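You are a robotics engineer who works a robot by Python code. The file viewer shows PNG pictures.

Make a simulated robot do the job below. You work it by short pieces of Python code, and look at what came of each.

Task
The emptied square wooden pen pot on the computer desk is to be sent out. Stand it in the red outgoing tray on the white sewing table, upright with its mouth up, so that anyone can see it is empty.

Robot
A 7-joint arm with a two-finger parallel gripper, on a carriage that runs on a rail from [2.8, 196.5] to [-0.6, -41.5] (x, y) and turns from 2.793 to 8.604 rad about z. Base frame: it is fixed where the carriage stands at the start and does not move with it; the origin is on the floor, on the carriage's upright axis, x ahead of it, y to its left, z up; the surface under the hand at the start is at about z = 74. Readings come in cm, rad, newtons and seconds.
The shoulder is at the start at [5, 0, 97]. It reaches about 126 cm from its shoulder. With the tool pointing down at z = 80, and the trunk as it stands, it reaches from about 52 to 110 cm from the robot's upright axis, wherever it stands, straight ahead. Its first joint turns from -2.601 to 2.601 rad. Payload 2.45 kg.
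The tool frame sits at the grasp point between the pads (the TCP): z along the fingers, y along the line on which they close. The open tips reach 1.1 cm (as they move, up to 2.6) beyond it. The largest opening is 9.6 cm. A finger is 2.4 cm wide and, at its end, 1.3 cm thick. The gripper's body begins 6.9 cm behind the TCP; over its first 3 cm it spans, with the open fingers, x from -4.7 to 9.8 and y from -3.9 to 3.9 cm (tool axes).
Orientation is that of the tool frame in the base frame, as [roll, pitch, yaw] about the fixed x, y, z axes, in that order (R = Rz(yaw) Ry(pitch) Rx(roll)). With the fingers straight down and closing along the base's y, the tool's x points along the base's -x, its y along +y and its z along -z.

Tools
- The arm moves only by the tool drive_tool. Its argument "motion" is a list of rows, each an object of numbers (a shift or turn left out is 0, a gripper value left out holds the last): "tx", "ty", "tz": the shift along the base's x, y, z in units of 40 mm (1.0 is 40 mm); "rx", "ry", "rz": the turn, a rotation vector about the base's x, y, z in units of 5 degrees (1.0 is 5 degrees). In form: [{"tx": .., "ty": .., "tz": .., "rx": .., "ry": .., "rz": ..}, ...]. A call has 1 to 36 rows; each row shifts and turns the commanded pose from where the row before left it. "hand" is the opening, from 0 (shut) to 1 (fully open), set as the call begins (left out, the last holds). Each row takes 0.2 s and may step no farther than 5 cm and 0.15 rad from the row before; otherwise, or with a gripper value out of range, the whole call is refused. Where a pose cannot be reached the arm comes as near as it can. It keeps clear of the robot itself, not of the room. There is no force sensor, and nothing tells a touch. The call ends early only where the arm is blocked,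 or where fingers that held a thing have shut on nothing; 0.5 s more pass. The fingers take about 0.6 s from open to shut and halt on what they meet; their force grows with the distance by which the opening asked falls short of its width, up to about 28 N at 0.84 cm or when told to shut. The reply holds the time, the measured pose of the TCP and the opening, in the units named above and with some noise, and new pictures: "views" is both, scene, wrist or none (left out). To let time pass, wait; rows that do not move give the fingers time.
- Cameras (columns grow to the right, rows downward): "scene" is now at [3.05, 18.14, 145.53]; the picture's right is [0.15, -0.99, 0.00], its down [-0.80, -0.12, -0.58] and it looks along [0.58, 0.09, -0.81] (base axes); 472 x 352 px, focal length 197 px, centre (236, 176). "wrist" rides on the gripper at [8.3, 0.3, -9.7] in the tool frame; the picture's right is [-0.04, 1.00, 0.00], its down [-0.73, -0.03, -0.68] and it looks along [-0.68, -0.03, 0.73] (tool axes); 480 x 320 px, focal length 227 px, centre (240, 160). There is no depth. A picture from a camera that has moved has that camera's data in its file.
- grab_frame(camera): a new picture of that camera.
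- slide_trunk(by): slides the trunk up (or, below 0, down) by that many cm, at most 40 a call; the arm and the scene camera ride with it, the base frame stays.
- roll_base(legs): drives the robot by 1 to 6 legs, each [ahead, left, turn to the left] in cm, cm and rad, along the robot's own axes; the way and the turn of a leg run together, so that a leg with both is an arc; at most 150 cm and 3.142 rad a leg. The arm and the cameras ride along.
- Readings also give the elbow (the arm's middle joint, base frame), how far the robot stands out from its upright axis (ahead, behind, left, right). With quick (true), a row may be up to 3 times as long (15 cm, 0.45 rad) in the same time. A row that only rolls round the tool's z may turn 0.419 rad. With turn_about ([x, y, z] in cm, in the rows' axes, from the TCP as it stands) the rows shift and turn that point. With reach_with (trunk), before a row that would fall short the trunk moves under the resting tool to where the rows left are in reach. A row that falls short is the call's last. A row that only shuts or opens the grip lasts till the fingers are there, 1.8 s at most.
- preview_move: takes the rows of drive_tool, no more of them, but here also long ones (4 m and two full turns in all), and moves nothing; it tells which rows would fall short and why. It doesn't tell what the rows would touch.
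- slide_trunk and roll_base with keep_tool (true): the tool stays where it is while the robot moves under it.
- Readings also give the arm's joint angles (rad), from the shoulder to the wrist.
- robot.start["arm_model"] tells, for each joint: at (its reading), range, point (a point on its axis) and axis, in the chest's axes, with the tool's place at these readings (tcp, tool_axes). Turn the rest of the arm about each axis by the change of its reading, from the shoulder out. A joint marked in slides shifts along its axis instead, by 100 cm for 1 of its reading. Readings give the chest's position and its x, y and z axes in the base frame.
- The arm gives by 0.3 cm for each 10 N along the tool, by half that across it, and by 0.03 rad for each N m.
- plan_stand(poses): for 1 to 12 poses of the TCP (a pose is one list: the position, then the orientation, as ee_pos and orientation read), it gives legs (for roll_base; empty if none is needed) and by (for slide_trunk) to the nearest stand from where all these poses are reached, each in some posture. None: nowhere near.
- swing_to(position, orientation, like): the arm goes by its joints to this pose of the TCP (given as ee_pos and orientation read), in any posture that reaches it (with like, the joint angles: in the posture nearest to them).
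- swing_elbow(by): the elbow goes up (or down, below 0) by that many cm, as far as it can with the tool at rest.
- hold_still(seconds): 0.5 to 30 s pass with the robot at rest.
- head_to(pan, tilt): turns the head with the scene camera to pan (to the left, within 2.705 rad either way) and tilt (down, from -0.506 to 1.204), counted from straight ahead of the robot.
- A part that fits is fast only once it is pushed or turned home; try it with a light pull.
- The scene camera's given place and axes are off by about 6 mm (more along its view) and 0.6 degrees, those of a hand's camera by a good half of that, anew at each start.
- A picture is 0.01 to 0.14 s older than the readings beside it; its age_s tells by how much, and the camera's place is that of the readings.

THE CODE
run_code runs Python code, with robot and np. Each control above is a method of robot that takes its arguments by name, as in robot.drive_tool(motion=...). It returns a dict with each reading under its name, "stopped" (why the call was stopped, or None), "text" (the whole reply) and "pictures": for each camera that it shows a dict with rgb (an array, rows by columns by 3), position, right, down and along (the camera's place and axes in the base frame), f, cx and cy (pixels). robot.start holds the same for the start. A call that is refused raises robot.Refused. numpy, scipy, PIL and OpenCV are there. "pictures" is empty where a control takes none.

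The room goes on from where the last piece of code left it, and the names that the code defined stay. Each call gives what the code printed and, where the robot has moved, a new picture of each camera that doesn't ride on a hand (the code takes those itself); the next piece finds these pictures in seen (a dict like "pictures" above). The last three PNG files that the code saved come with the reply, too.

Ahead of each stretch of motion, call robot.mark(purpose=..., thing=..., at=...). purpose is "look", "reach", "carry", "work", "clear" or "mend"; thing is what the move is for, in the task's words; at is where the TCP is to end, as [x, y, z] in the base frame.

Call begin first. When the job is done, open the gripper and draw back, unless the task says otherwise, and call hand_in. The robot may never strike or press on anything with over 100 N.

Request:
begin()

```text
The code runs in /workdir/runs/start0.
t: 0.0
ee_pos: [32.81, 55.57, 101.93]
orientation: [-3.141, -0.001, 3.141]
gripper_width: 9.61
joint angles: [-1.108, 1.974, 0.119, 0.096, 0.0, -1.974, 1.108]
elbow: [28.6, 47.18, 119.19]
trunk travel left (down, up): [-47.5, 23.5]
robot x, y, heading: [-0.05, 0.07, 0.0]
stands out: [37.7, 26.7, 217.7, 62.6]
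chest position: [0.02, 0.04, 97.0]
chest axes: [[1.0, 0.0, 0.0], [0.0, 1.0, 0.0], [0.0, 0.0, 1.0]]
head pan, tilt: [0.15, 0.946]
at 0 s; pictures: scene
```

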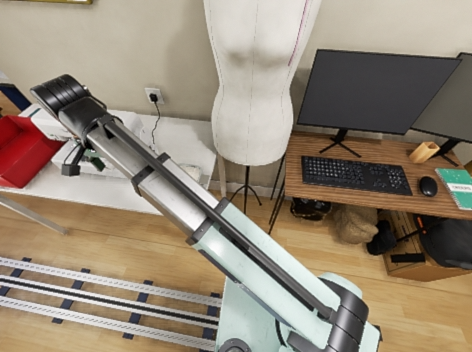

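```python
import json
from PIL import Image
for k,v in robot.start.items():
    if k!='pictures': print(k, v)
def save(p,name,scale=2,crop=None):
    im=Image.fromarray(np.asarray(p['rgb']).astype(np.uint8))
    if crop: im=im.crop(crop)
    im=im.resize((int(im.width*scale),int(im.height*scale)),Image.BICUBIC)
    im.save(name)
def info(p):
    return {k:(np.round(v,4).tolist() if k!='rgb' else None) for k,v in p.items()}
s0=robot.grab_frame(camera='scene')['pictures']['scene']
w0=robot.grab_frame(camera='wrist')['pictures']['wrist']
print(info(s0)); print(info(w0))
save(s0,'s0.png',3); save(w0,'w0.png',2); save(s0,'s0c.png',10,(390,120,472,200))
```

```text
stopped None
text t: 0.0
ee_pos: [32.81, 55.57, 101.93]
orientation: [-3.141, -0.001, 3.141]
gripper_width: 9.61
joint angles: [-1.108, 1.974, 0.119, 0.096, 0.0, -1.974, 1.108]
elbow: [28.6, 47.18, 119.19]
trunk travel left (down, up): [-47.5, 23.5]
robot x, y, heading: [-0.05, 0.07, 0.0]
stands out: [37.7, 26.7, 217.7, 62.6]
chest position: [0.02, 0.04, 97.0]
chest axes: [[1.0, 0.0, 0.0], [0.0, 1.0, 0.0], [0.0, 0.0, 1.0]]
head pan, tilt: [0.15, 0.946]
t 0.0
ee_pos [32.81, 55.57, 101.93]
orientation [-3.141, -0.001, 3.141]
gripper_width 9.61
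joint angles [-1.108, 1.974, 0.119, 0.096, 0.0, -1.974, 1.108]
elbow [28.6, 47.18, 119.19]
trunk travel left (down, up) [-47.5, 23.5]
robot x, y, heading [-0.05, 0.07, 0.0]
stands out [37.7, 26.7, 217.7, 62.6]
chest position [0.02, 0.04, 97.0]
chest axes [[1.0, 0.0, 0.0], [0.0, 1.0, 0.0], [0.0, 0.0, 1.0]]
head pan, tilt [0.15, 0.946]
arm_model {'at': [-1.10776, 1.97449, 0.11886, 0.09687, 0.0, -1.97432, 1.10776], 'range': [[-2.56563, 2.56563], [0.66323, 2.40855], [0.0, 0.29671], [0.0, 0.29671], [-2.86234, 2.86234], [-2.00713, 2.00713], [-3.00197, 3.00197]], 'point': [[5.0, 0.0, -13.0], [5.0, 0.0, 0.0], [23.85, 37.75, 18.02], [28.64, 47.36, 22.61], [28.64, 47.36, 22.61], [32.75, 55.59, 26.54], [32.75, 55.59, 20.04]], 'axis': [[0.0, 0.0, -1.0], [0.8947, -0.4466, 0.0], [0.4107, 0.8228, 0.3928], [0.4107, 0.8228, 0.3928], [0.4107, 0.8228, 0.3928], [0.8947, -0.4466, 0.0], [0.0001, 0.0, -1.0]], 'slides': [False, False, True, True, False, False, False], 'tcp': [32.75, 55.59, 4.88], 'tool_axes': [[-1.0, 0.0, -0.0001], [0.0, 1.0, 0.0], [0.0001, 0.0, -1.0]]}
{'position': [3.05, 18.14, 145.53], 'right': [0.1498, -0.9887, 0.0], 'down': [-0.8019, -0.1215, -0.5849], 'along': [0.5783, 0.0876, -0.8111], 'f': 197.3, 'cx': 236.0, 'cy': 176.0, 'age_s': 0.024, 'rgb': None}
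{'position': [24.61, 55.9, 111.63], 'right': [0.0394, 0.9992, -0.0008], 'down': [0.7331, -0.0283, 0.6795], 'along': [0.679, -0.0273, -0.7337], 'f': 226.6, 'cx': 240.0, 'cy': 160.0, 'age_s': 0.041, 'rgb': None}
at 0 s; pictures: s0.png, w0.png, s0c.png
```

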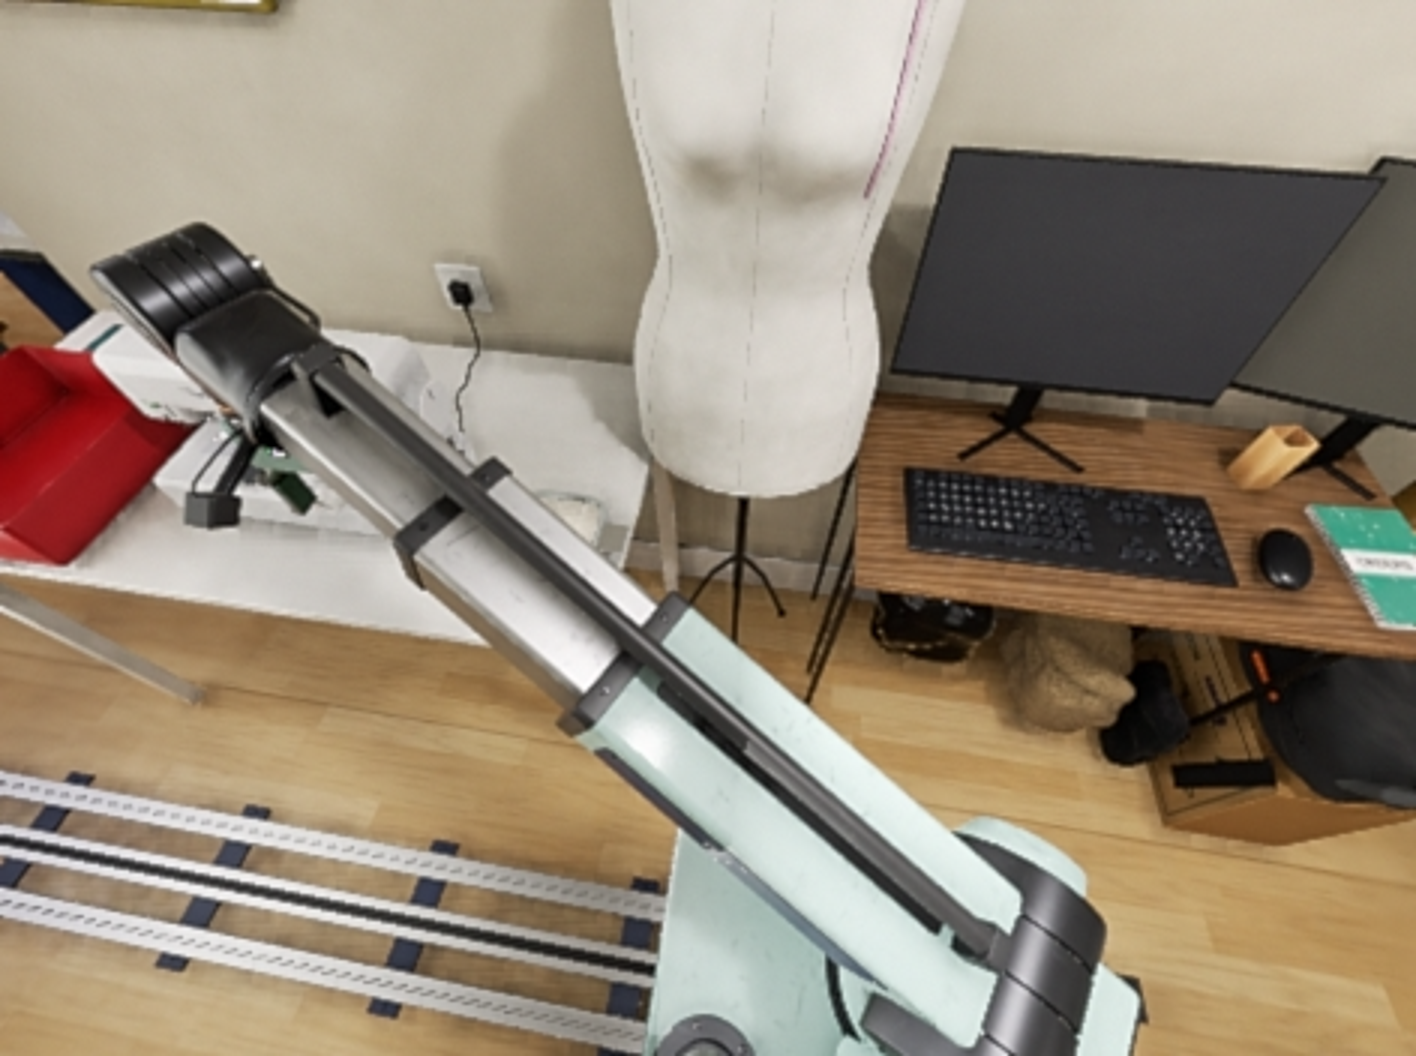

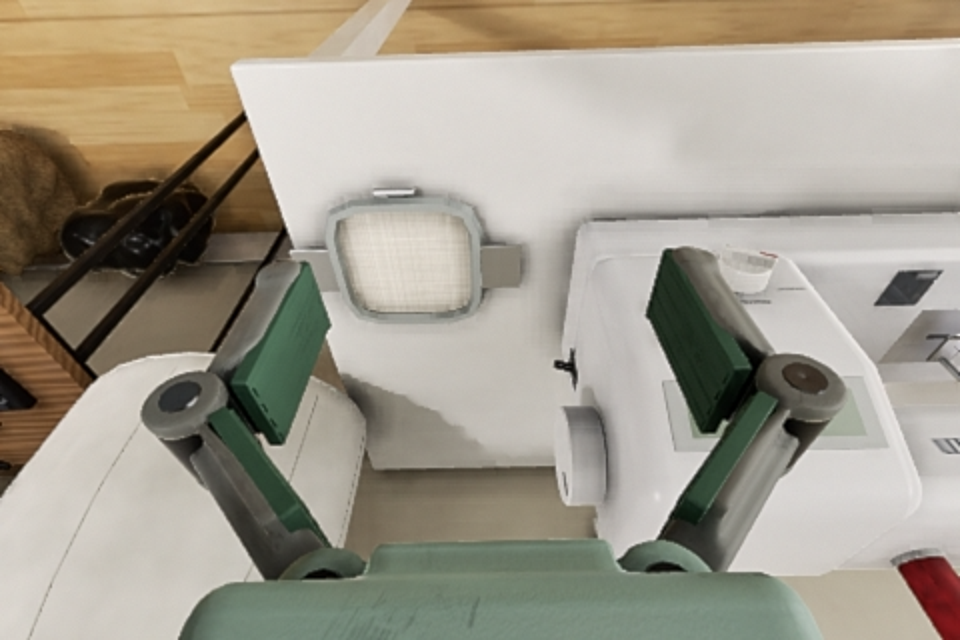

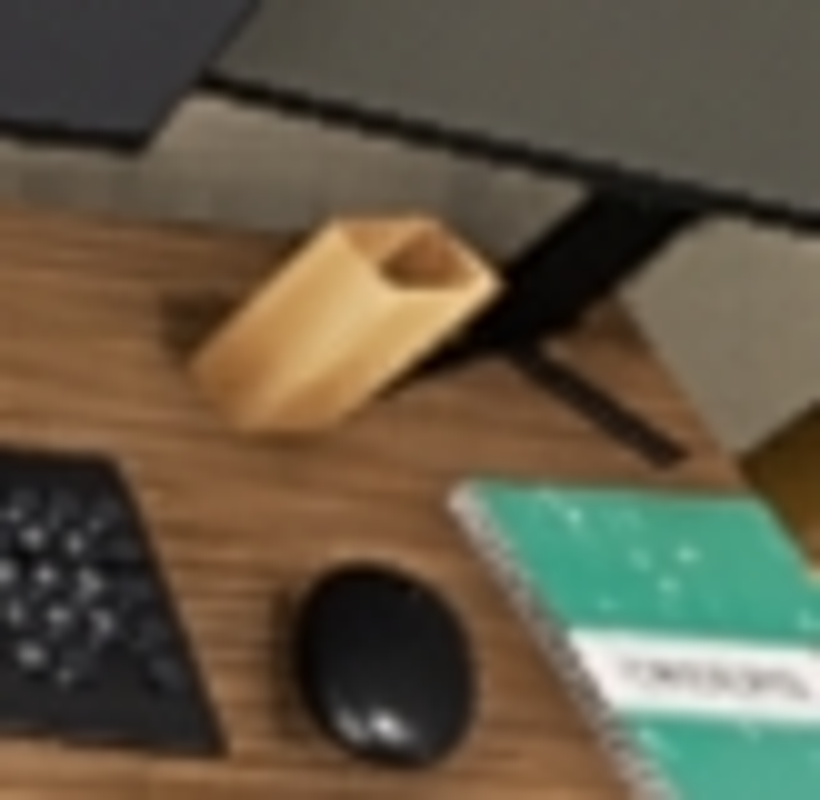

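```python
def ray(p,u,v):
    d=np.array(p['along'])+np.array(p['right'])*(u-p['cx'])/p['f']+np.array(p['down'])*(v-p['cy'])/p['f']
    return np.array(p['position'],float),d/np.linalg.norm(d)
def onz(p,u,v,z):
    o,d=ray(p,u,v); return o+d*(z-o[2])/d[2]
def proj(p,X):
    d=np.array(X,float)-np.array(p['position'])
    z=d@np.array(p['along'])
    return np.array([p['cx']+p['f']*(d@np.array(p['right']))/z,p['cy']+p['f']*(d@np.array(p['down']))/z]).T
def tri(obs):
    A=np.zeros((3,3));b=np.zeros(3)
    for p,u,v in obs:
        o,d=ray(p,u,v);M=np.eye(3)-np.outer(d,d);A+=M;b+=M@o
    X=np.linalg.solve(A,b)
    return X,[np.round(proj(p,X)-[u,v],2).tolist() for p,u,v in obs]
np.set_printoptions(precision=2,suppress=True)
print(onz(s0,413.5,163,74), onz(s0,20,187,74), onz(s0,285,195,74))
robot.mark(purpose='look',thing='pen pot on the computer desk',at=[32.81,55.57,101.93])
r=robot.head_to(pan=-0.7,tilt=0.72)
print(r['text'])
s1=r['pictures']['scene']; print(info(s1)); save(s1,'s1.png',3)
```

```text
[ 73.96 -55.36  74.  ] [ 34.38 116.76  74.  ] [47.44  4.15 74.  ]
t: 1.6
ee_pos: [32.81, 55.57, 101.93]
orientation: [-3.141, -0.001, 3.141]
gripper_width: 9.61
joint angles: [-1.108, 1.974, 0.119, 0.096, 0.0, -1.974, 1.108]
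elbow: [28.6, 47.18, 119.19]
trunk travel left (down, up): [-47.5, 23.5]
robot x, y, heading: [-0.05, 0.07, 0.0]
stands out: [37.7, 26.7, 217.7, 62.6]
chest position: [0.02, 0.04, 97.0]
chest axes: [[1.0, 0.0, 0.0], [0.0, 1.0, 0.0], [0.0, 0.0, 1.0]]
head pan, tilt: [-0.698, 0.723]
{'position': [2.28, 11.31, 147.38], 'right': [-0.6431, -0.7658, 0.0], 'down': [-0.5061, 0.425, -0.7505], 'along': [0.5747, -0.4827, -0.6609], 'f': 197.3, 'cx': 236.0, 'cy': 176.0, 'age_s': 0.029, 'rgb': None}
at 2 s; pictures: scene, s1.png
```

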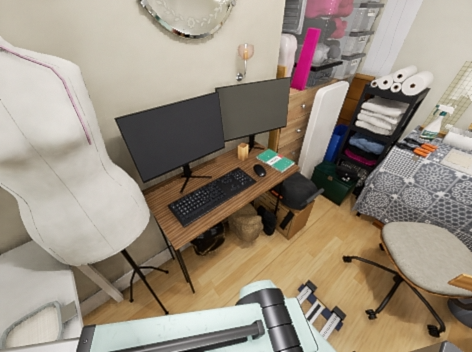

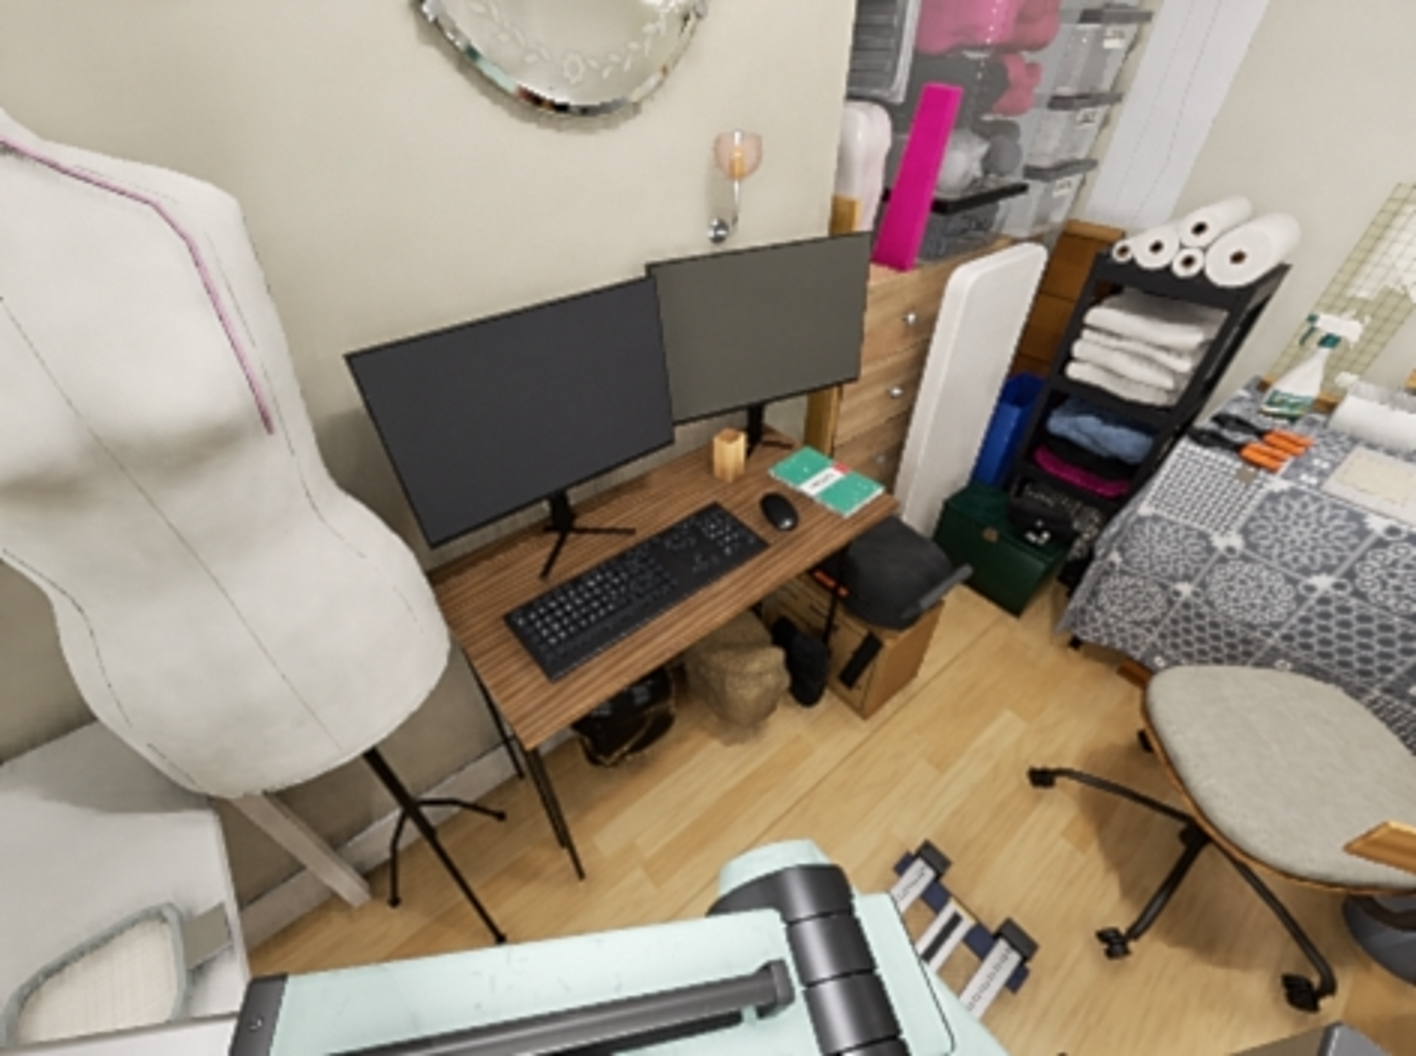

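```python
save(s1,'s1c.png',12,(210,120,290,190))
robot.mark(purpose='look',thing='red outgoing tray',at=[32.81,55.57,101.93])
r=robot.head_to(pan=1.15,tilt=0.65)
s2=r['pictures']['scene']; print(info(s2)); save(s2,'s2.png',3)
```

```text
{'position': [-0.75, 25.34, 148.03], 'right': [0.9121, -0.4099, 0.0], 'down': [-0.2482, -0.5521, -0.796], 'along': [0.3263, 0.726, -0.6053], 'f': 197.3, 'cx': 236.0, 'cy': 176.0, 'age_s': 0.028, 'rgb': None}
at 4 s; pictures: scene, s1c.png, s2.png
```

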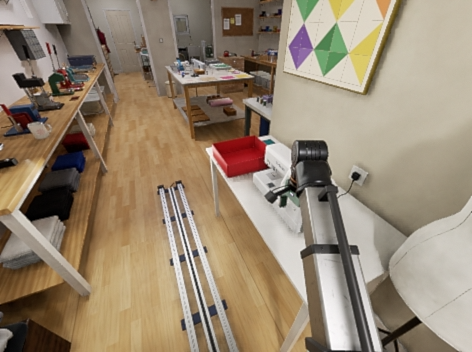

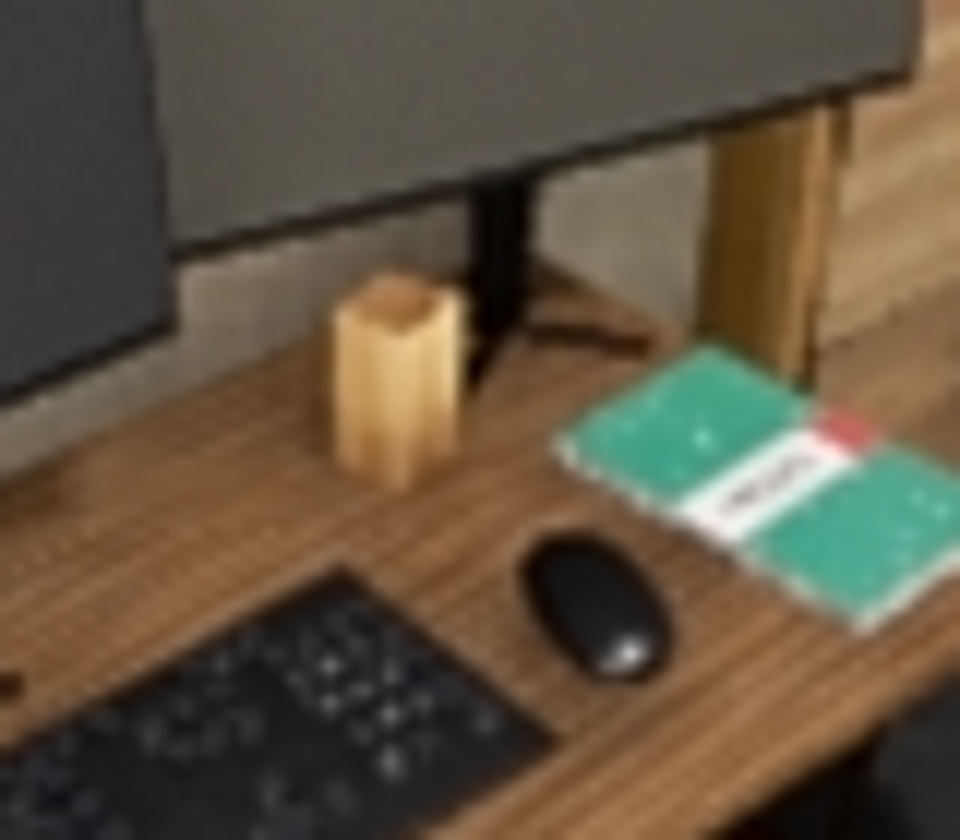

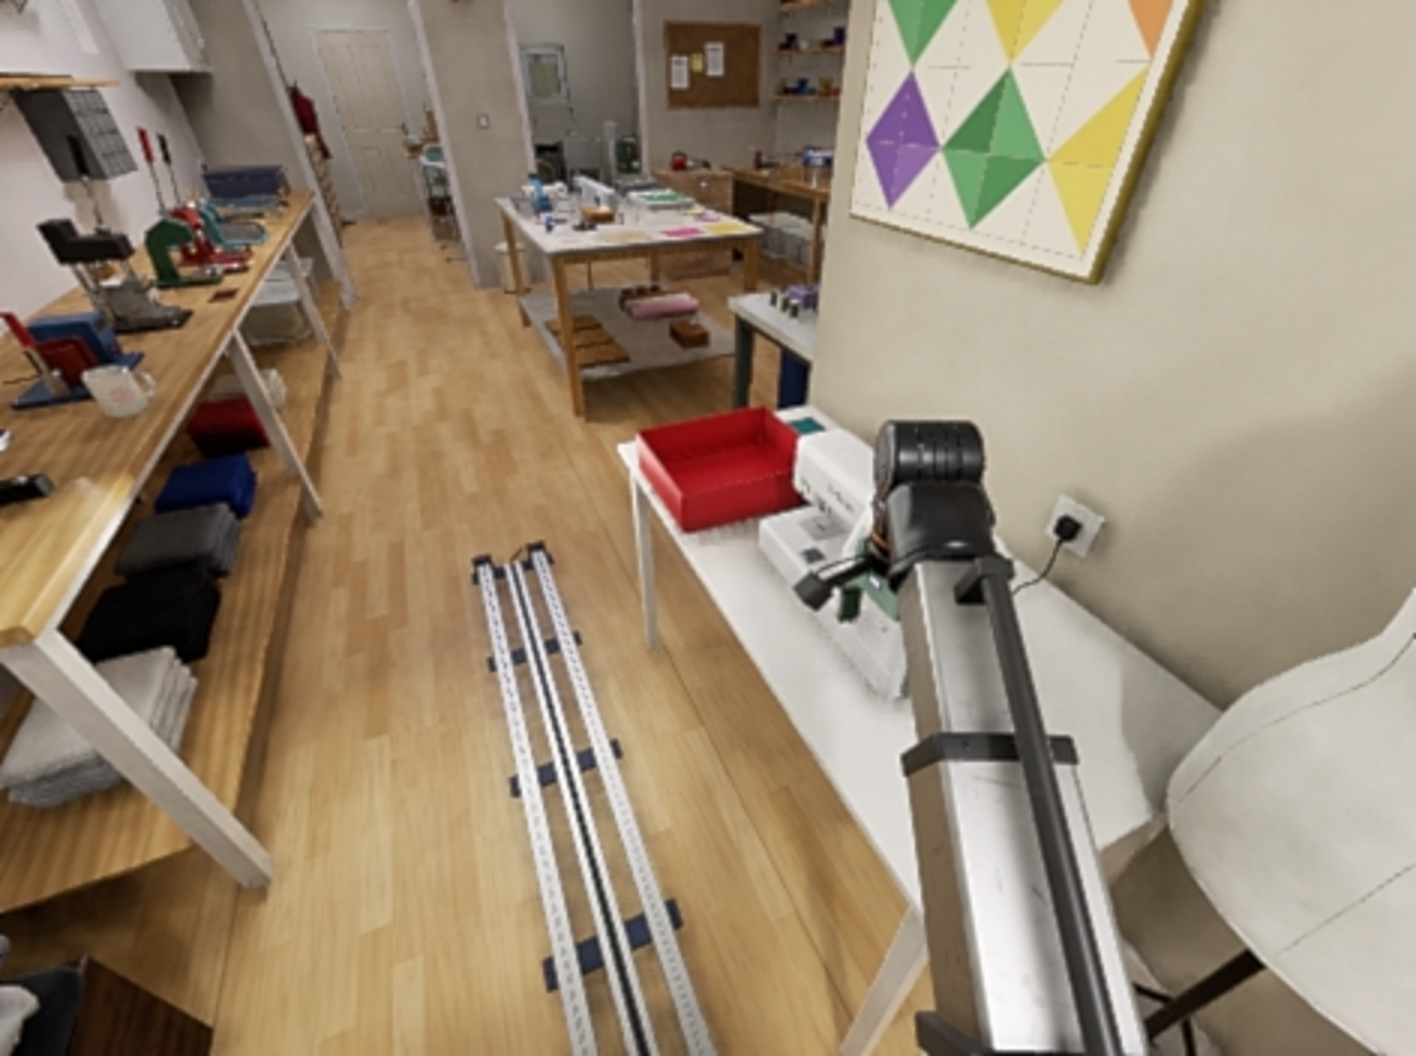

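```python
print('form feet',[onz(s1,u/3,v/3,0) for u,v in [(395,903),(500,815),(500,940)]])
print('desk leg floor',onz(s1,582/3,879/3,0))
print('desk corner FL',tri([(s0,855/3,586/3),(s1,527/3,748/3)]))
print('kb FL',tri([(s0,908/3,549/3),(s1,553/3,681/3)]))
print('kb FR',tri([(s0,1237/3,586/3),(s1,768/3,544/3)]))
print('mon1 TL',tri([(s0,951/3,148/3),(s1,346/3,355/3)]))
print('mon1 TR',tri([(s0,1386/3,177/3),(s1,655/3,277/3)]))
print('mon1 BL',tri([(s0,890/3,373/3),(s1,432/3,548/3)]))
print('mon1 BR',tri([(s0,1214/3,405/3),(s1,675/3,442/3)]))
print('mon2 TL',tri([(s0,1382/3,158/3),(s1,647/3,265/3)]))
print('pink end',tri([(s0,867/3,197/3),(s1,271/3,433/3)]))
print('table corner',onz(w0,232/2,66/2,74),onz(s2,918/3,905/3,74))
print('table back corner',onz(w0,372/2,468/2,74))
print('table far corner',onz(s2,617/3,446/3,74))
print('tray',[onz(s2,u/3,v/3,74) for u,v in [(686,532),(641,475)]], onz(s0,60/3,565/3,74))
print('tray top',[onz(s2,u/3,v/3,83) for u,v in [(683,495),(637,434),(765,406)]])
save(s2,'s2c.png',10,(195,120,305,210))
```

```text
form feet [array([79.33, 36.15,  0.  ]), array([82.14, 10.23,  0.  ]), array([58.13, 21.55,  0.  ])]
desk leg floor [57.11  2.29  0.  ]
desk corner FL (array([46.71,  4.39, 75.36]), [[0.08, -0.55], [0.3, 0.52]])
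kb FL (array([55.07, -3.56, 73.57]), [[0.01, -0.13], [0.09, 0.12]])
kb FR (array([ 50.9 , -42.68,  80.27]), [[0.05, -0.48], [0.21, 0.32]])
mon1 TL (array([ 85.62,   0.96, 114.39]), [[0.0, -0.02], [0.03, 0.03]])
mon1 TR (array([ 80.21, -43.25, 116.08]), [[-0.18, 0.79], [-0.24, -0.43]])
mon1 BL (array([79.39,  1.28, 85.5 ]), [[0.02, -0.28], [0.18, 0.24]])
mon1 BR (array([ 73.4 , -40.86,  89.99]), [[0.01, -0.03], [0.03, 0.03]])
mon2 TL (array([ 87.48, -46.93, 115.3 ]), [[-0.13, 0.48], [-0.13, -0.26]])
pink end (array([ 61.95,  12.07, 118.83]), [[0.0, -0.08], [0.07, 0.07]])
table corner [32.94 37.05 74.  ] [31.98 40.58 74.  ]
table back corner [91.47 35.7  74.  ]
table far corner [ 32.22 154.77  74.  ]
tray [array([ 34.49, 114.74,  74.  ]), array([ 33.25, 139.27,  74.  ])] [ 33.78 116.23  74.  ]
tray top [array([ 34.22, 115.08,  83.  ]), array([ 34.06, 142.51,  83.  ]), array([ 67.83, 143.29,  83.  ])]
at 4 s; pictures: s2c.png
```

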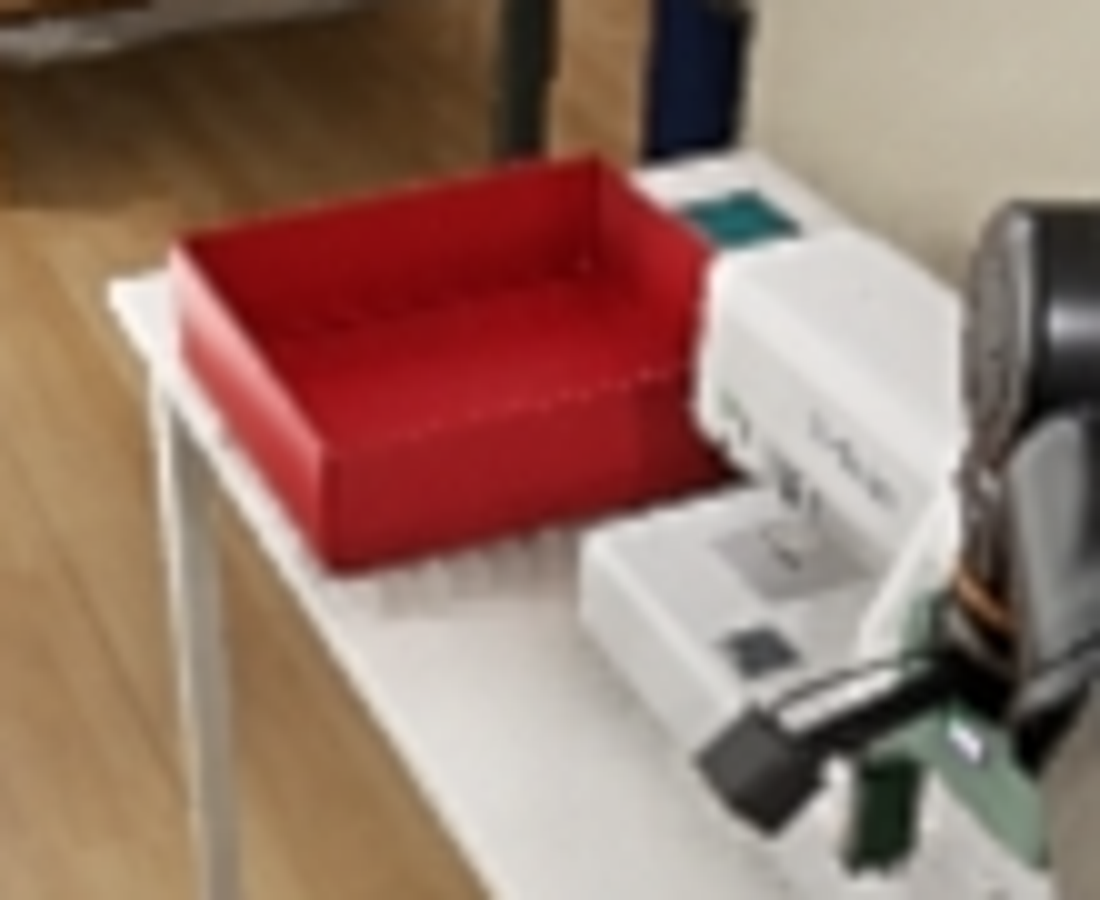

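```python
robot.mark(purpose='reach',thing='square wooden pen pot',at=[32.3,17.6,101.9])
r=robot.head_to(pan=-0.42,tilt=0.72)
s3=r['pictures']['scene']; print(info(s3))
s3s=[robot.grab_frame(camera='scene')['pictures']['scene'] for i in range(6)]
r=robot.roll_base(legs=[[-0.54,-38,0]])
print(r['text'])
s4=robot.grab_frame(camera='scene')['pictures']['scene']; print(info(s4)); save(s3,'s3.png',3); save(s4,'s4.png',3)
```

```text
{'position': [3.58, 13.38, 147.39], 'right': [-0.4082, -0.9129, 0.0], 'down': [-0.6024, 0.2694, -0.7514], 'along': [0.6859, -0.3067, -0.6599], 'f': 197.3, 'cx': 236.0, 'cy': 176.0, 'age_s': 0.046, 'rgb': None}
t: 8.4
ee_pos: [32.01, 18.6, 101.87]
orientation: [3.141, -0.001, -3.138]
gripper_width: 9.61
joint angles: [-1.108, 1.974, 0.119, 0.096, 0.0, -1.974, 1.108]
elbow: [27.84, 10.1, 119.69]
trunk travel left (down, up): [-47.5, 23.5]
robot x, y, heading: [-0.66, -36.98, 0.006]
stands out: [37.7, 26.7, 254.9, 25.5]
chest position: [-0.54, -37.13, 96.95]
chest axes: [[1.0, 0.0032, 0.0001], [-0.0032, 1.0, 0.0001], [-0.0001, -0.0001, 1.0]]
head pan, tilt: [-0.421, 0.721]
{'position': [2.96, -23.82, 147.4], 'right': [-0.4054, -0.9142, -0.0001], 'down': [-0.6031, 0.2675, -0.7514], 'along': [0.687, -0.3045, -0.6598], 'f': 197.3, 'cx': 236.0, 'cy': 176.0, 'age_s': 0.035, 'rgb': None}
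at 8 s; pictures: scene, s3.png, s4.png
```

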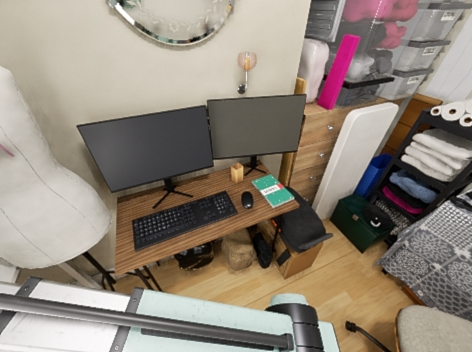

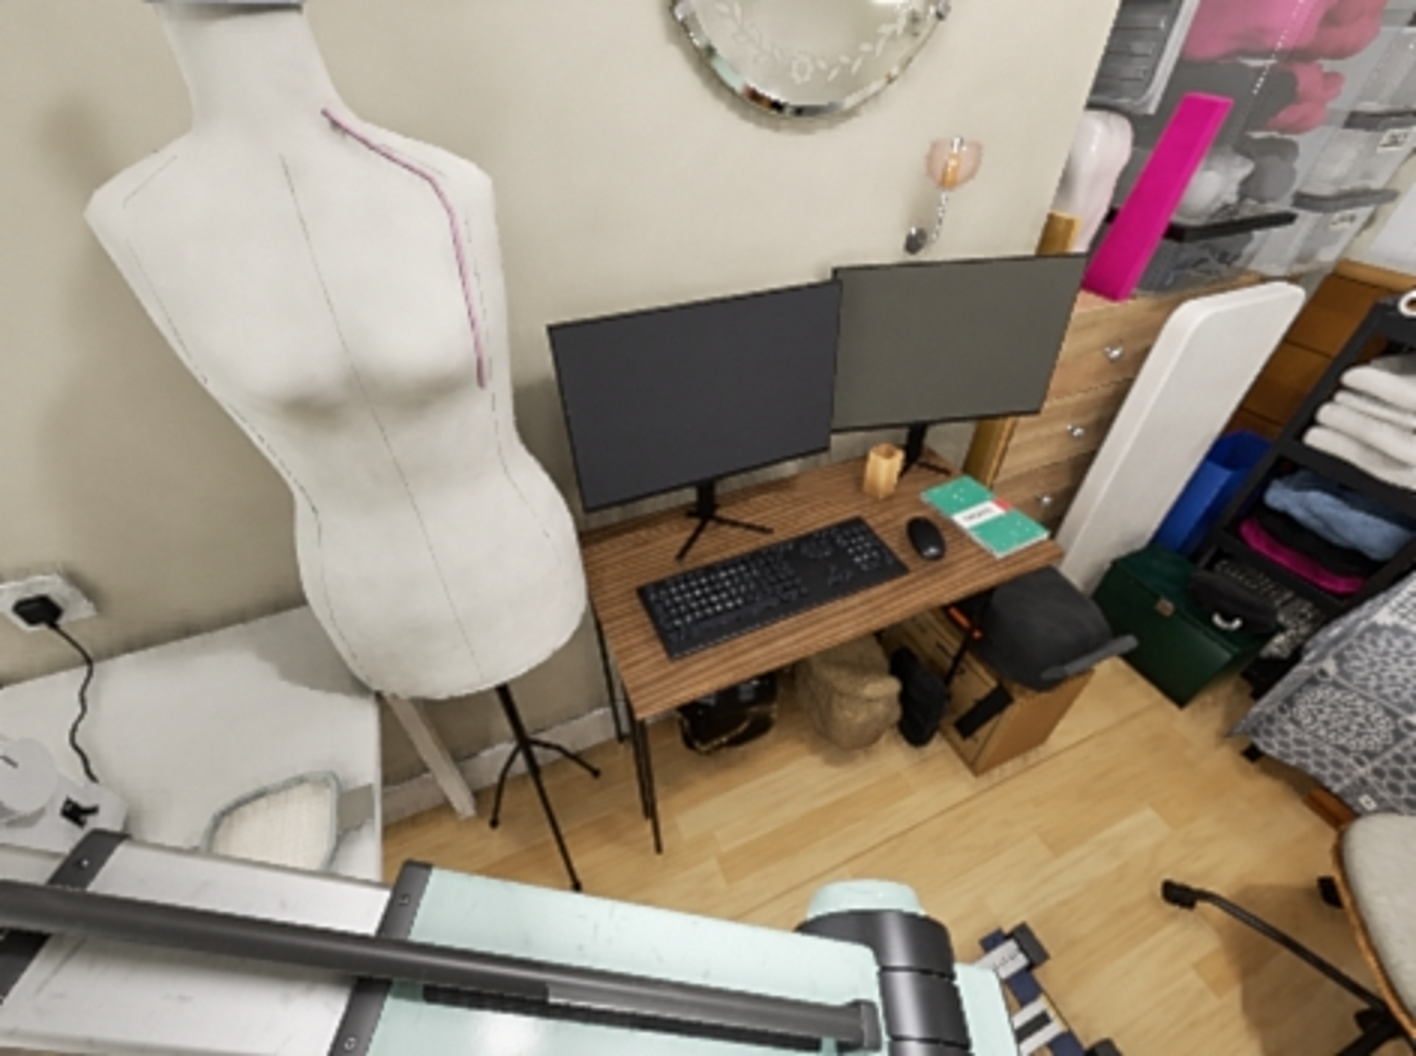

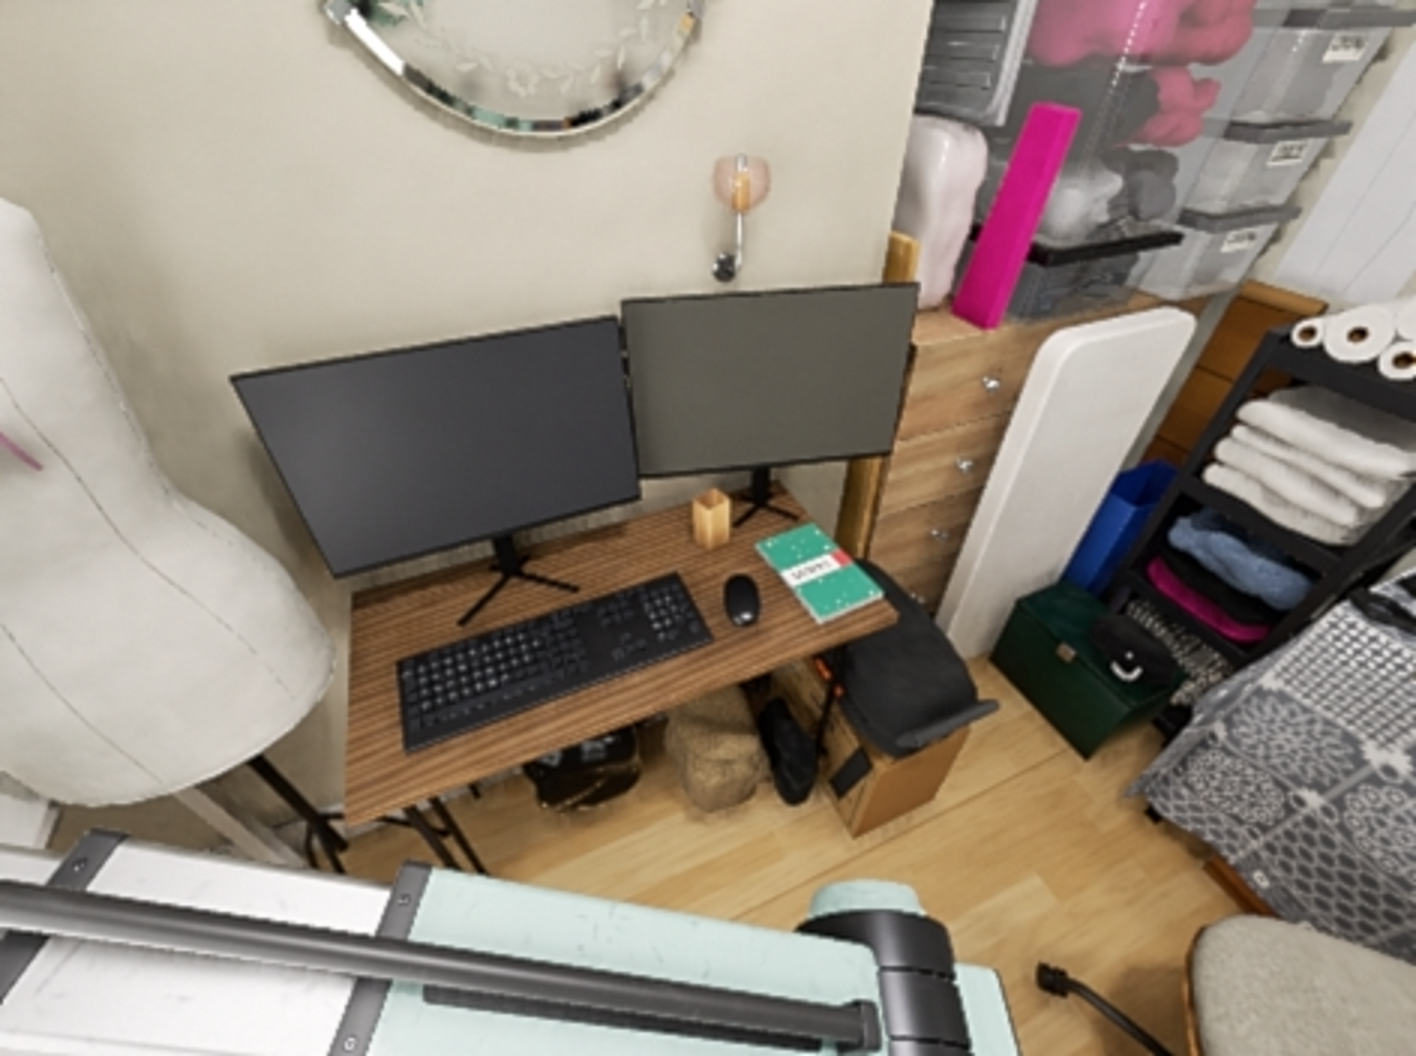

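```python
def avg(ps):
    q=dict(ps[0])
    for k in ['rgb','position','right','down','along']:
        q[k]=np.mean([np.asarray(p[k],float) for p in ps],0)
    return q
def grab(cam,n=6): return avg([robot.grab_frame(camera=cam)['pictures'][cam] for i in range(n)])
s3=avg(s3s); s4=grab('scene')
for n,a,b in [('desk FL',(637,718),(346,824)),('desk FR',(1066,552),(898,617)),('kb FL',(671,660),(406,753)),('kb FR',(908,571),(715,641)),
 ('m1 TL',(547,326),(231,377)),('m1 TR',(839,281),(618,316)),('m1 BL',(586,513),(336,578)),('m1 BR',(830,451),(640,499)),('m2 TL',(832,268),(621,299)),('m2 TR',(1088,254),(919,283)),('m2 BR',(1040,414),(892,455)),('pink',(483,388),(41,469)),('book',(921,495),(755,545))]:
    print(n,tri([(s3,a[0]/3,a[1]/3),(s4,b[0]/3,b[1]/3)]))
save(s3,'s3c.png',24,(278,140,312,174)); save(s4,'s4c.png',24,(220,156,254,190))
```

```text
desk FL (array([48.57,  4.19, 72.68]), [[-0.06, -0.17], [0.02, 0.2]])
desk FR (array([ 47.7 , -77.16,  73.58]), [[0.16, 0.3], [-0.16, -0.35]])
kb FL (array([54.55, -3.38, 74.16]), [[0.06, 0.19], [-0.07, -0.23]])
kb FR (array([ 55.54, -48.23,  73.34]), [[0.18, 0.44], [-0.18, -0.5]])
m1 TL (array([ 83.74,   1.36, 115.07]), [[0.03, 0.14], [-0.08, -0.14]])
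m1 TR (array([ 84.4 , -45.88, 114.38]), [[-0.0, -0.08], [-0.0, 0.1]])
m1 BL (array([79.38,  1.27, 85.44]), [[0.04, 0.14], [-0.06, -0.16]])
m1 BR (array([ 78.37, -44.84,  85.71]), [[-0.04, -0.18], [0.04, 0.2]])
m2 TL (array([ 89.91, -48.11, 114.56]), [[-0.0, -0.18], [0.02, 0.21]])
m2 TR (array([ 77.33, -93.4 , 114.65]), [[0.01, -0.02], [-0.01, 0.02]])
m2 BR (array([ 73.35, -92.68,  84.61]), [[0.02, 0.05], [-0.02, -0.06]])
pink (array([ 64.54,  11.93, 117.5 ]), [[0.01, 0.03], [-0.03, -0.03]])
book (array([ 71.16, -63.35,  74.48]), [[-0.01, -0.02], [-0.0, 0.03]])
at 8 s; pictures: s3c.png, s4c.png
```

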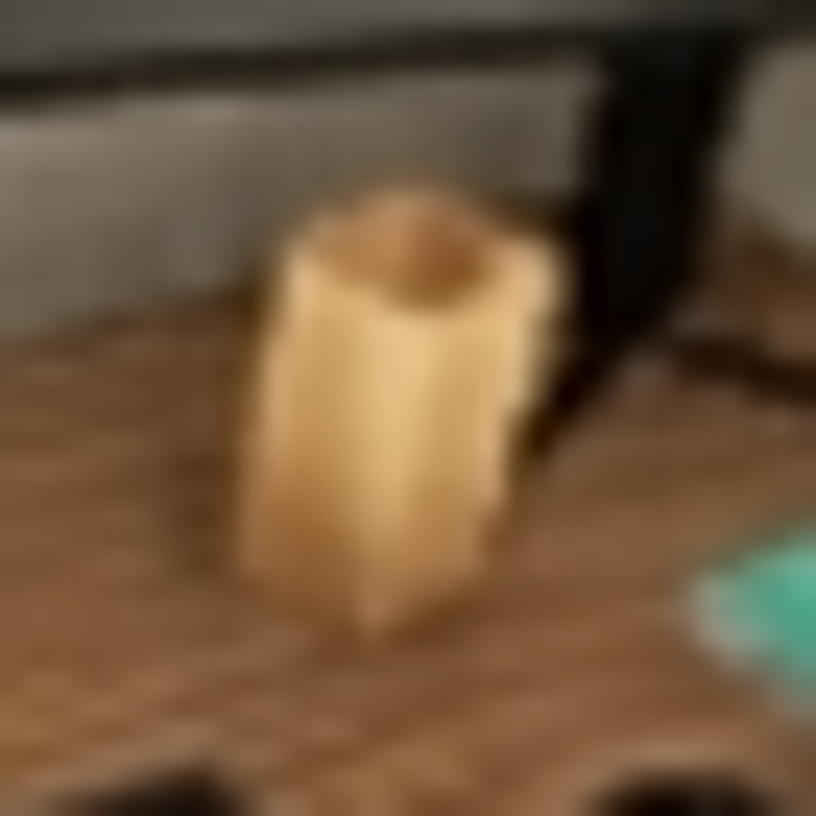

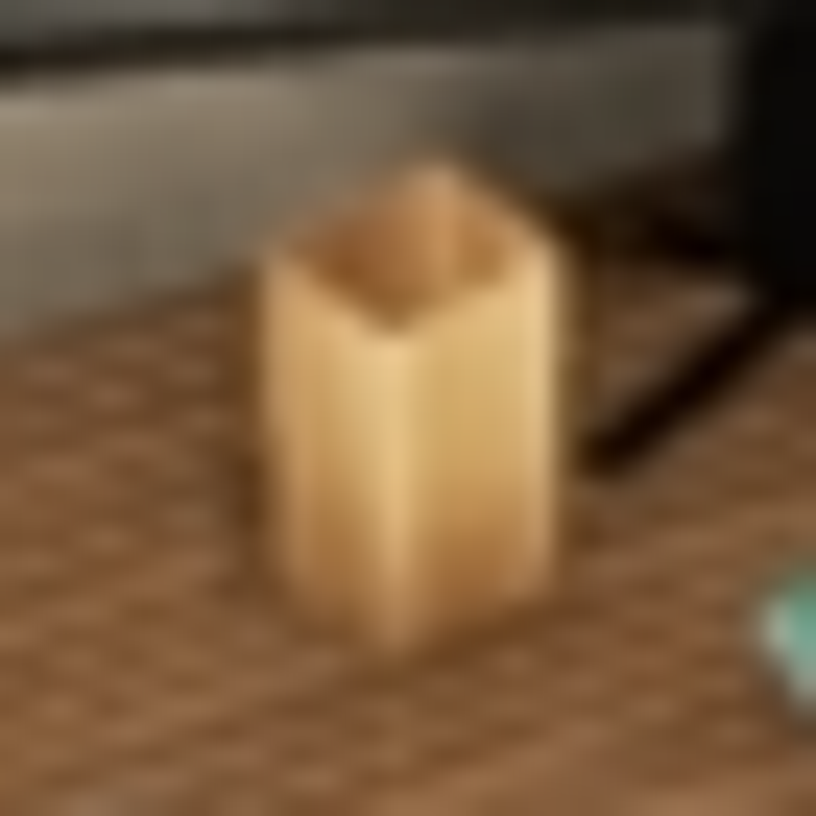

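```python
from scipy.optimize import least_squares
from scipy.spatial.transform import Rotation as Rot, Slerp
def corner(q,sx,sy,top):
    x,y,z,yaw,w,h=q[:6]
    c,s=np.cos(yaw),np.sin(yaw)
    return np.array([x+(c*sx-s*sy)*w/2,y+(s*sx+c*sy)*w/2,z+h*top])
obs=[]
for (k,(u,v)) in [((1,1,1),(283,245)),((1,-1,1),(420,180)),((-1,-1,1),(572,250)),((-1,1,1),(420,330)),((-1,1,0),(372,648)),((1,1,0),(235,570)),((-1,-1,0),(490,565))]:
    obs.append((s3,k,278+u/24,140+v/24))
for (k,(u,v)) in [((1,1,1),(260,245)),((1,-1,1),(440,152)),((-1,-1,1),(568,245)),((-1,1,1),(392,350)),((-1,1,0),(395,665)),((1,1,0),(268,570)),((-1,-1,0),(560,585))]:
    obs.append((s4,k,220+u/24,156+v/24))
for (k,(u,v)) in [((1,1,1),(335,218)),((1,-1,1),(432,213)),((-1,-1,1),(503,287)),((-1,1,1),(392,295)),((-1,1,0),(230,432)),((1,1,0),(188,365)),((-1,-1,0),(330,428))]:
    obs.append((s0,k,390+u/10,120+v/10))
f=lambda q:np.concatenate([proj(p,corner(q,*k))-[u,v] for p,k,u,v in obs])
sol=least_squares(f,[76,-57,73,0.3,5,10]); print(sol.x,np.degrees(sol.x[3]),np.std(sol.fun))
q0=sol.x
```

```text
[ 76.37 -57.07  73.91   0.22   4.59   9.54] 12.44132411273116 0.3902387657940416
at 8 s; pictures: none, as the robot has not moved
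```

```python
R0=Rot.from_matrix(np.diag([-1.,1,-1]))
def toolR(yaw,tilt): return Rot.from_euler('z',yaw,degrees=True)*Rot.from_euler('y',-tilt,degrees=True)*R0
def pose(r): return np.array(r['ee_pos'],float),Rot.from_euler('xyz',r['orientation'])
def bez(P,n=400):
    from math import comb
    P=np.array(P,float);k=len(P)-1;t=np.linspace(0,1,n)[:,None]
    return sum(comb(k,i)*t**i*(1-t)**(k-i)*P[i] for i in range(k+1))
def mkrows(pts,Ra,Rb,n,rspan=(0,1),ramp=3):
    pts=np.array(pts,float)
    L=np.r_[0,np.cumsum(np.linalg.norm(np.diff(pts,axis=0),axis=1))]
    v=np.array([min(1,(i+1)/(ramp+1),(n-i)/(ramp+1)) for i in range(n)]);s=np.r_[0,np.cumsum(v)]/v.sum()
    P=np.array([np.interp(s*L[-1],L,pts[:,k]) for k in range(3)]).T
    u=np.clip((s-rspan[0])/(rspan[1]-rspan[0]),0,1)
    rv=(Rb*Ra.inv()).as_rotvec()
    rows=[]
    for i in range(n):
        d=(P[i+1]-P[i])/4; w=np.degrees(rv*(u[i+1]-u[i]))/5
        rows.append({k:float(round(x,4)) for k,x in zip(['tx','ty','tz','rx','ry','rz'],np.r_[d,w])})
    print('len',round(L[-1],1),'max step',np.linalg.norm(np.diff(P,axis=0),axis=1).max().round(2))
    return rows,P
r=robot.grab_frame(camera='scene'); print([k for k in r])
p,Ra=pose(r) if 'ee_pos' in r else (np.array([32.01,18.6,101.87]),Rot.from_euler('xyz',[3.141,-0.001,-3.138]))
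Rg=toolR(12.5,25); zt=Rg.apply([0,0,1])
G=np.array([76.4,-57.1,80.3]); pre=G-11*zt; print(p,pre)
rows,P=mkrows(bez([p,[46,-5,102],[60,-55,102],pre]),Ra,Rg,24)
print(P)
print(robot.preview_move(motion=rows)['text'])
```

```text
['stopped', 'text', 'taken', 'pictures']
[ 32.01  18.6  101.87] [ 71.86 -58.11  90.27]
len 89.4 max step 4.26
[[ 32.01  18.6  101.87]
 [ 32.55  17.68 101.87]
 [ 33.59  15.83 101.88]
 [ 35.09  13.01 101.89]
 [ 36.99   9.2  101.89]
 [ 38.81   5.34 101.87]
 [ 40.56   1.46 101.83]
 [ 42.27  -2.44 101.77]
 [ 43.94  -6.35 101.68]
 [ 45.59 -10.28 101.56]
 [ 47.22 -14.21 101.4 ]
 [ 48.85 -18.14 101.2 ]
 [ 50.47 -22.06 100.95]
 [ 52.12 -25.98 100.65]
 [ 53.78 -29.88 100.28]
 [ 55.48 -33.76  99.84]
 [ 57.22 -37.61  99.3 ]
 [ 59.03 -41.41  98.65]
 [ 60.93 -45.13  97.85]
 [ 62.96 -48.74  96.86]
 [ 65.16 -52.16  95.59]
 [ 67.61 -55.21  93.92]
 [ 69.66 -57.03  92.29]
 [ 71.12 -57.85  90.99]
 [ 71.86 -58.11  90.27]]
every row is in reach
at 8 s; pictures: scene
```

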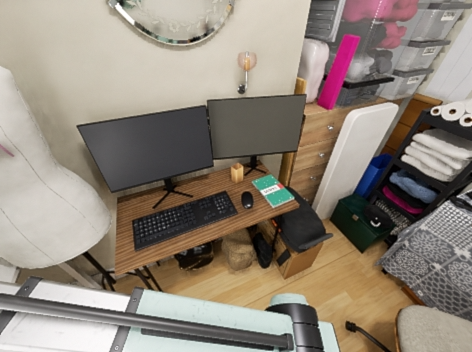

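```python
robot.mark(purpose='reach',thing='square wooden pen pot',at=G.tolist())
r=robot.drive_tool(motion=rows,hand=1.0)
print(r['text'])
w1=grab('wrist'); s5=grab('scene'); print(info(w1))
save(w1,'w1.png',3); save(s5,'s5.png',6,(150,90,330,260))
```

```text
t: 13.7
ee_pos: [71.92, -58.28, 90.17]
orientation: [-3.141, 0.437, -2.926]
gripper_width: 9.61
joint angles: [0.377, 1.772, 0.099, 0.082, 0.241, -1.407, -0.586]
elbow: [53.77, -56.55, 107.84]
joints allow a turn about the tool's z of: [3.491, -2.269]
trunk travel left (down, up): [-47.5, 23.5]
robot x, y, heading: [-0.75, -37.25, 0.004]
stands out: [75.2, 26.7, 255.0, 28.5]
chest position: [-0.53, -37.18, 96.95]
chest axes: [[1.0, 0.0032, 0.0], [-0.0032, 1.0, 0.0], [0.0, 0.0, 1.0]]
head pan, tilt: [-0.421, 0.721]
{'position': [60.68, -60.31, 95.36], 'right': [-0.1805, 0.9834, 0.0149], 'down': [0.376, 0.055, 0.925], 'along': [0.9089, 0.1727, -0.3797], 'f': 226.6, 'cx': 240.0, 'cy': 160.0, 'age_s': 0.047, 'rgb': None}
at 14 s; pictures: scene, w1.png, s5.png
```

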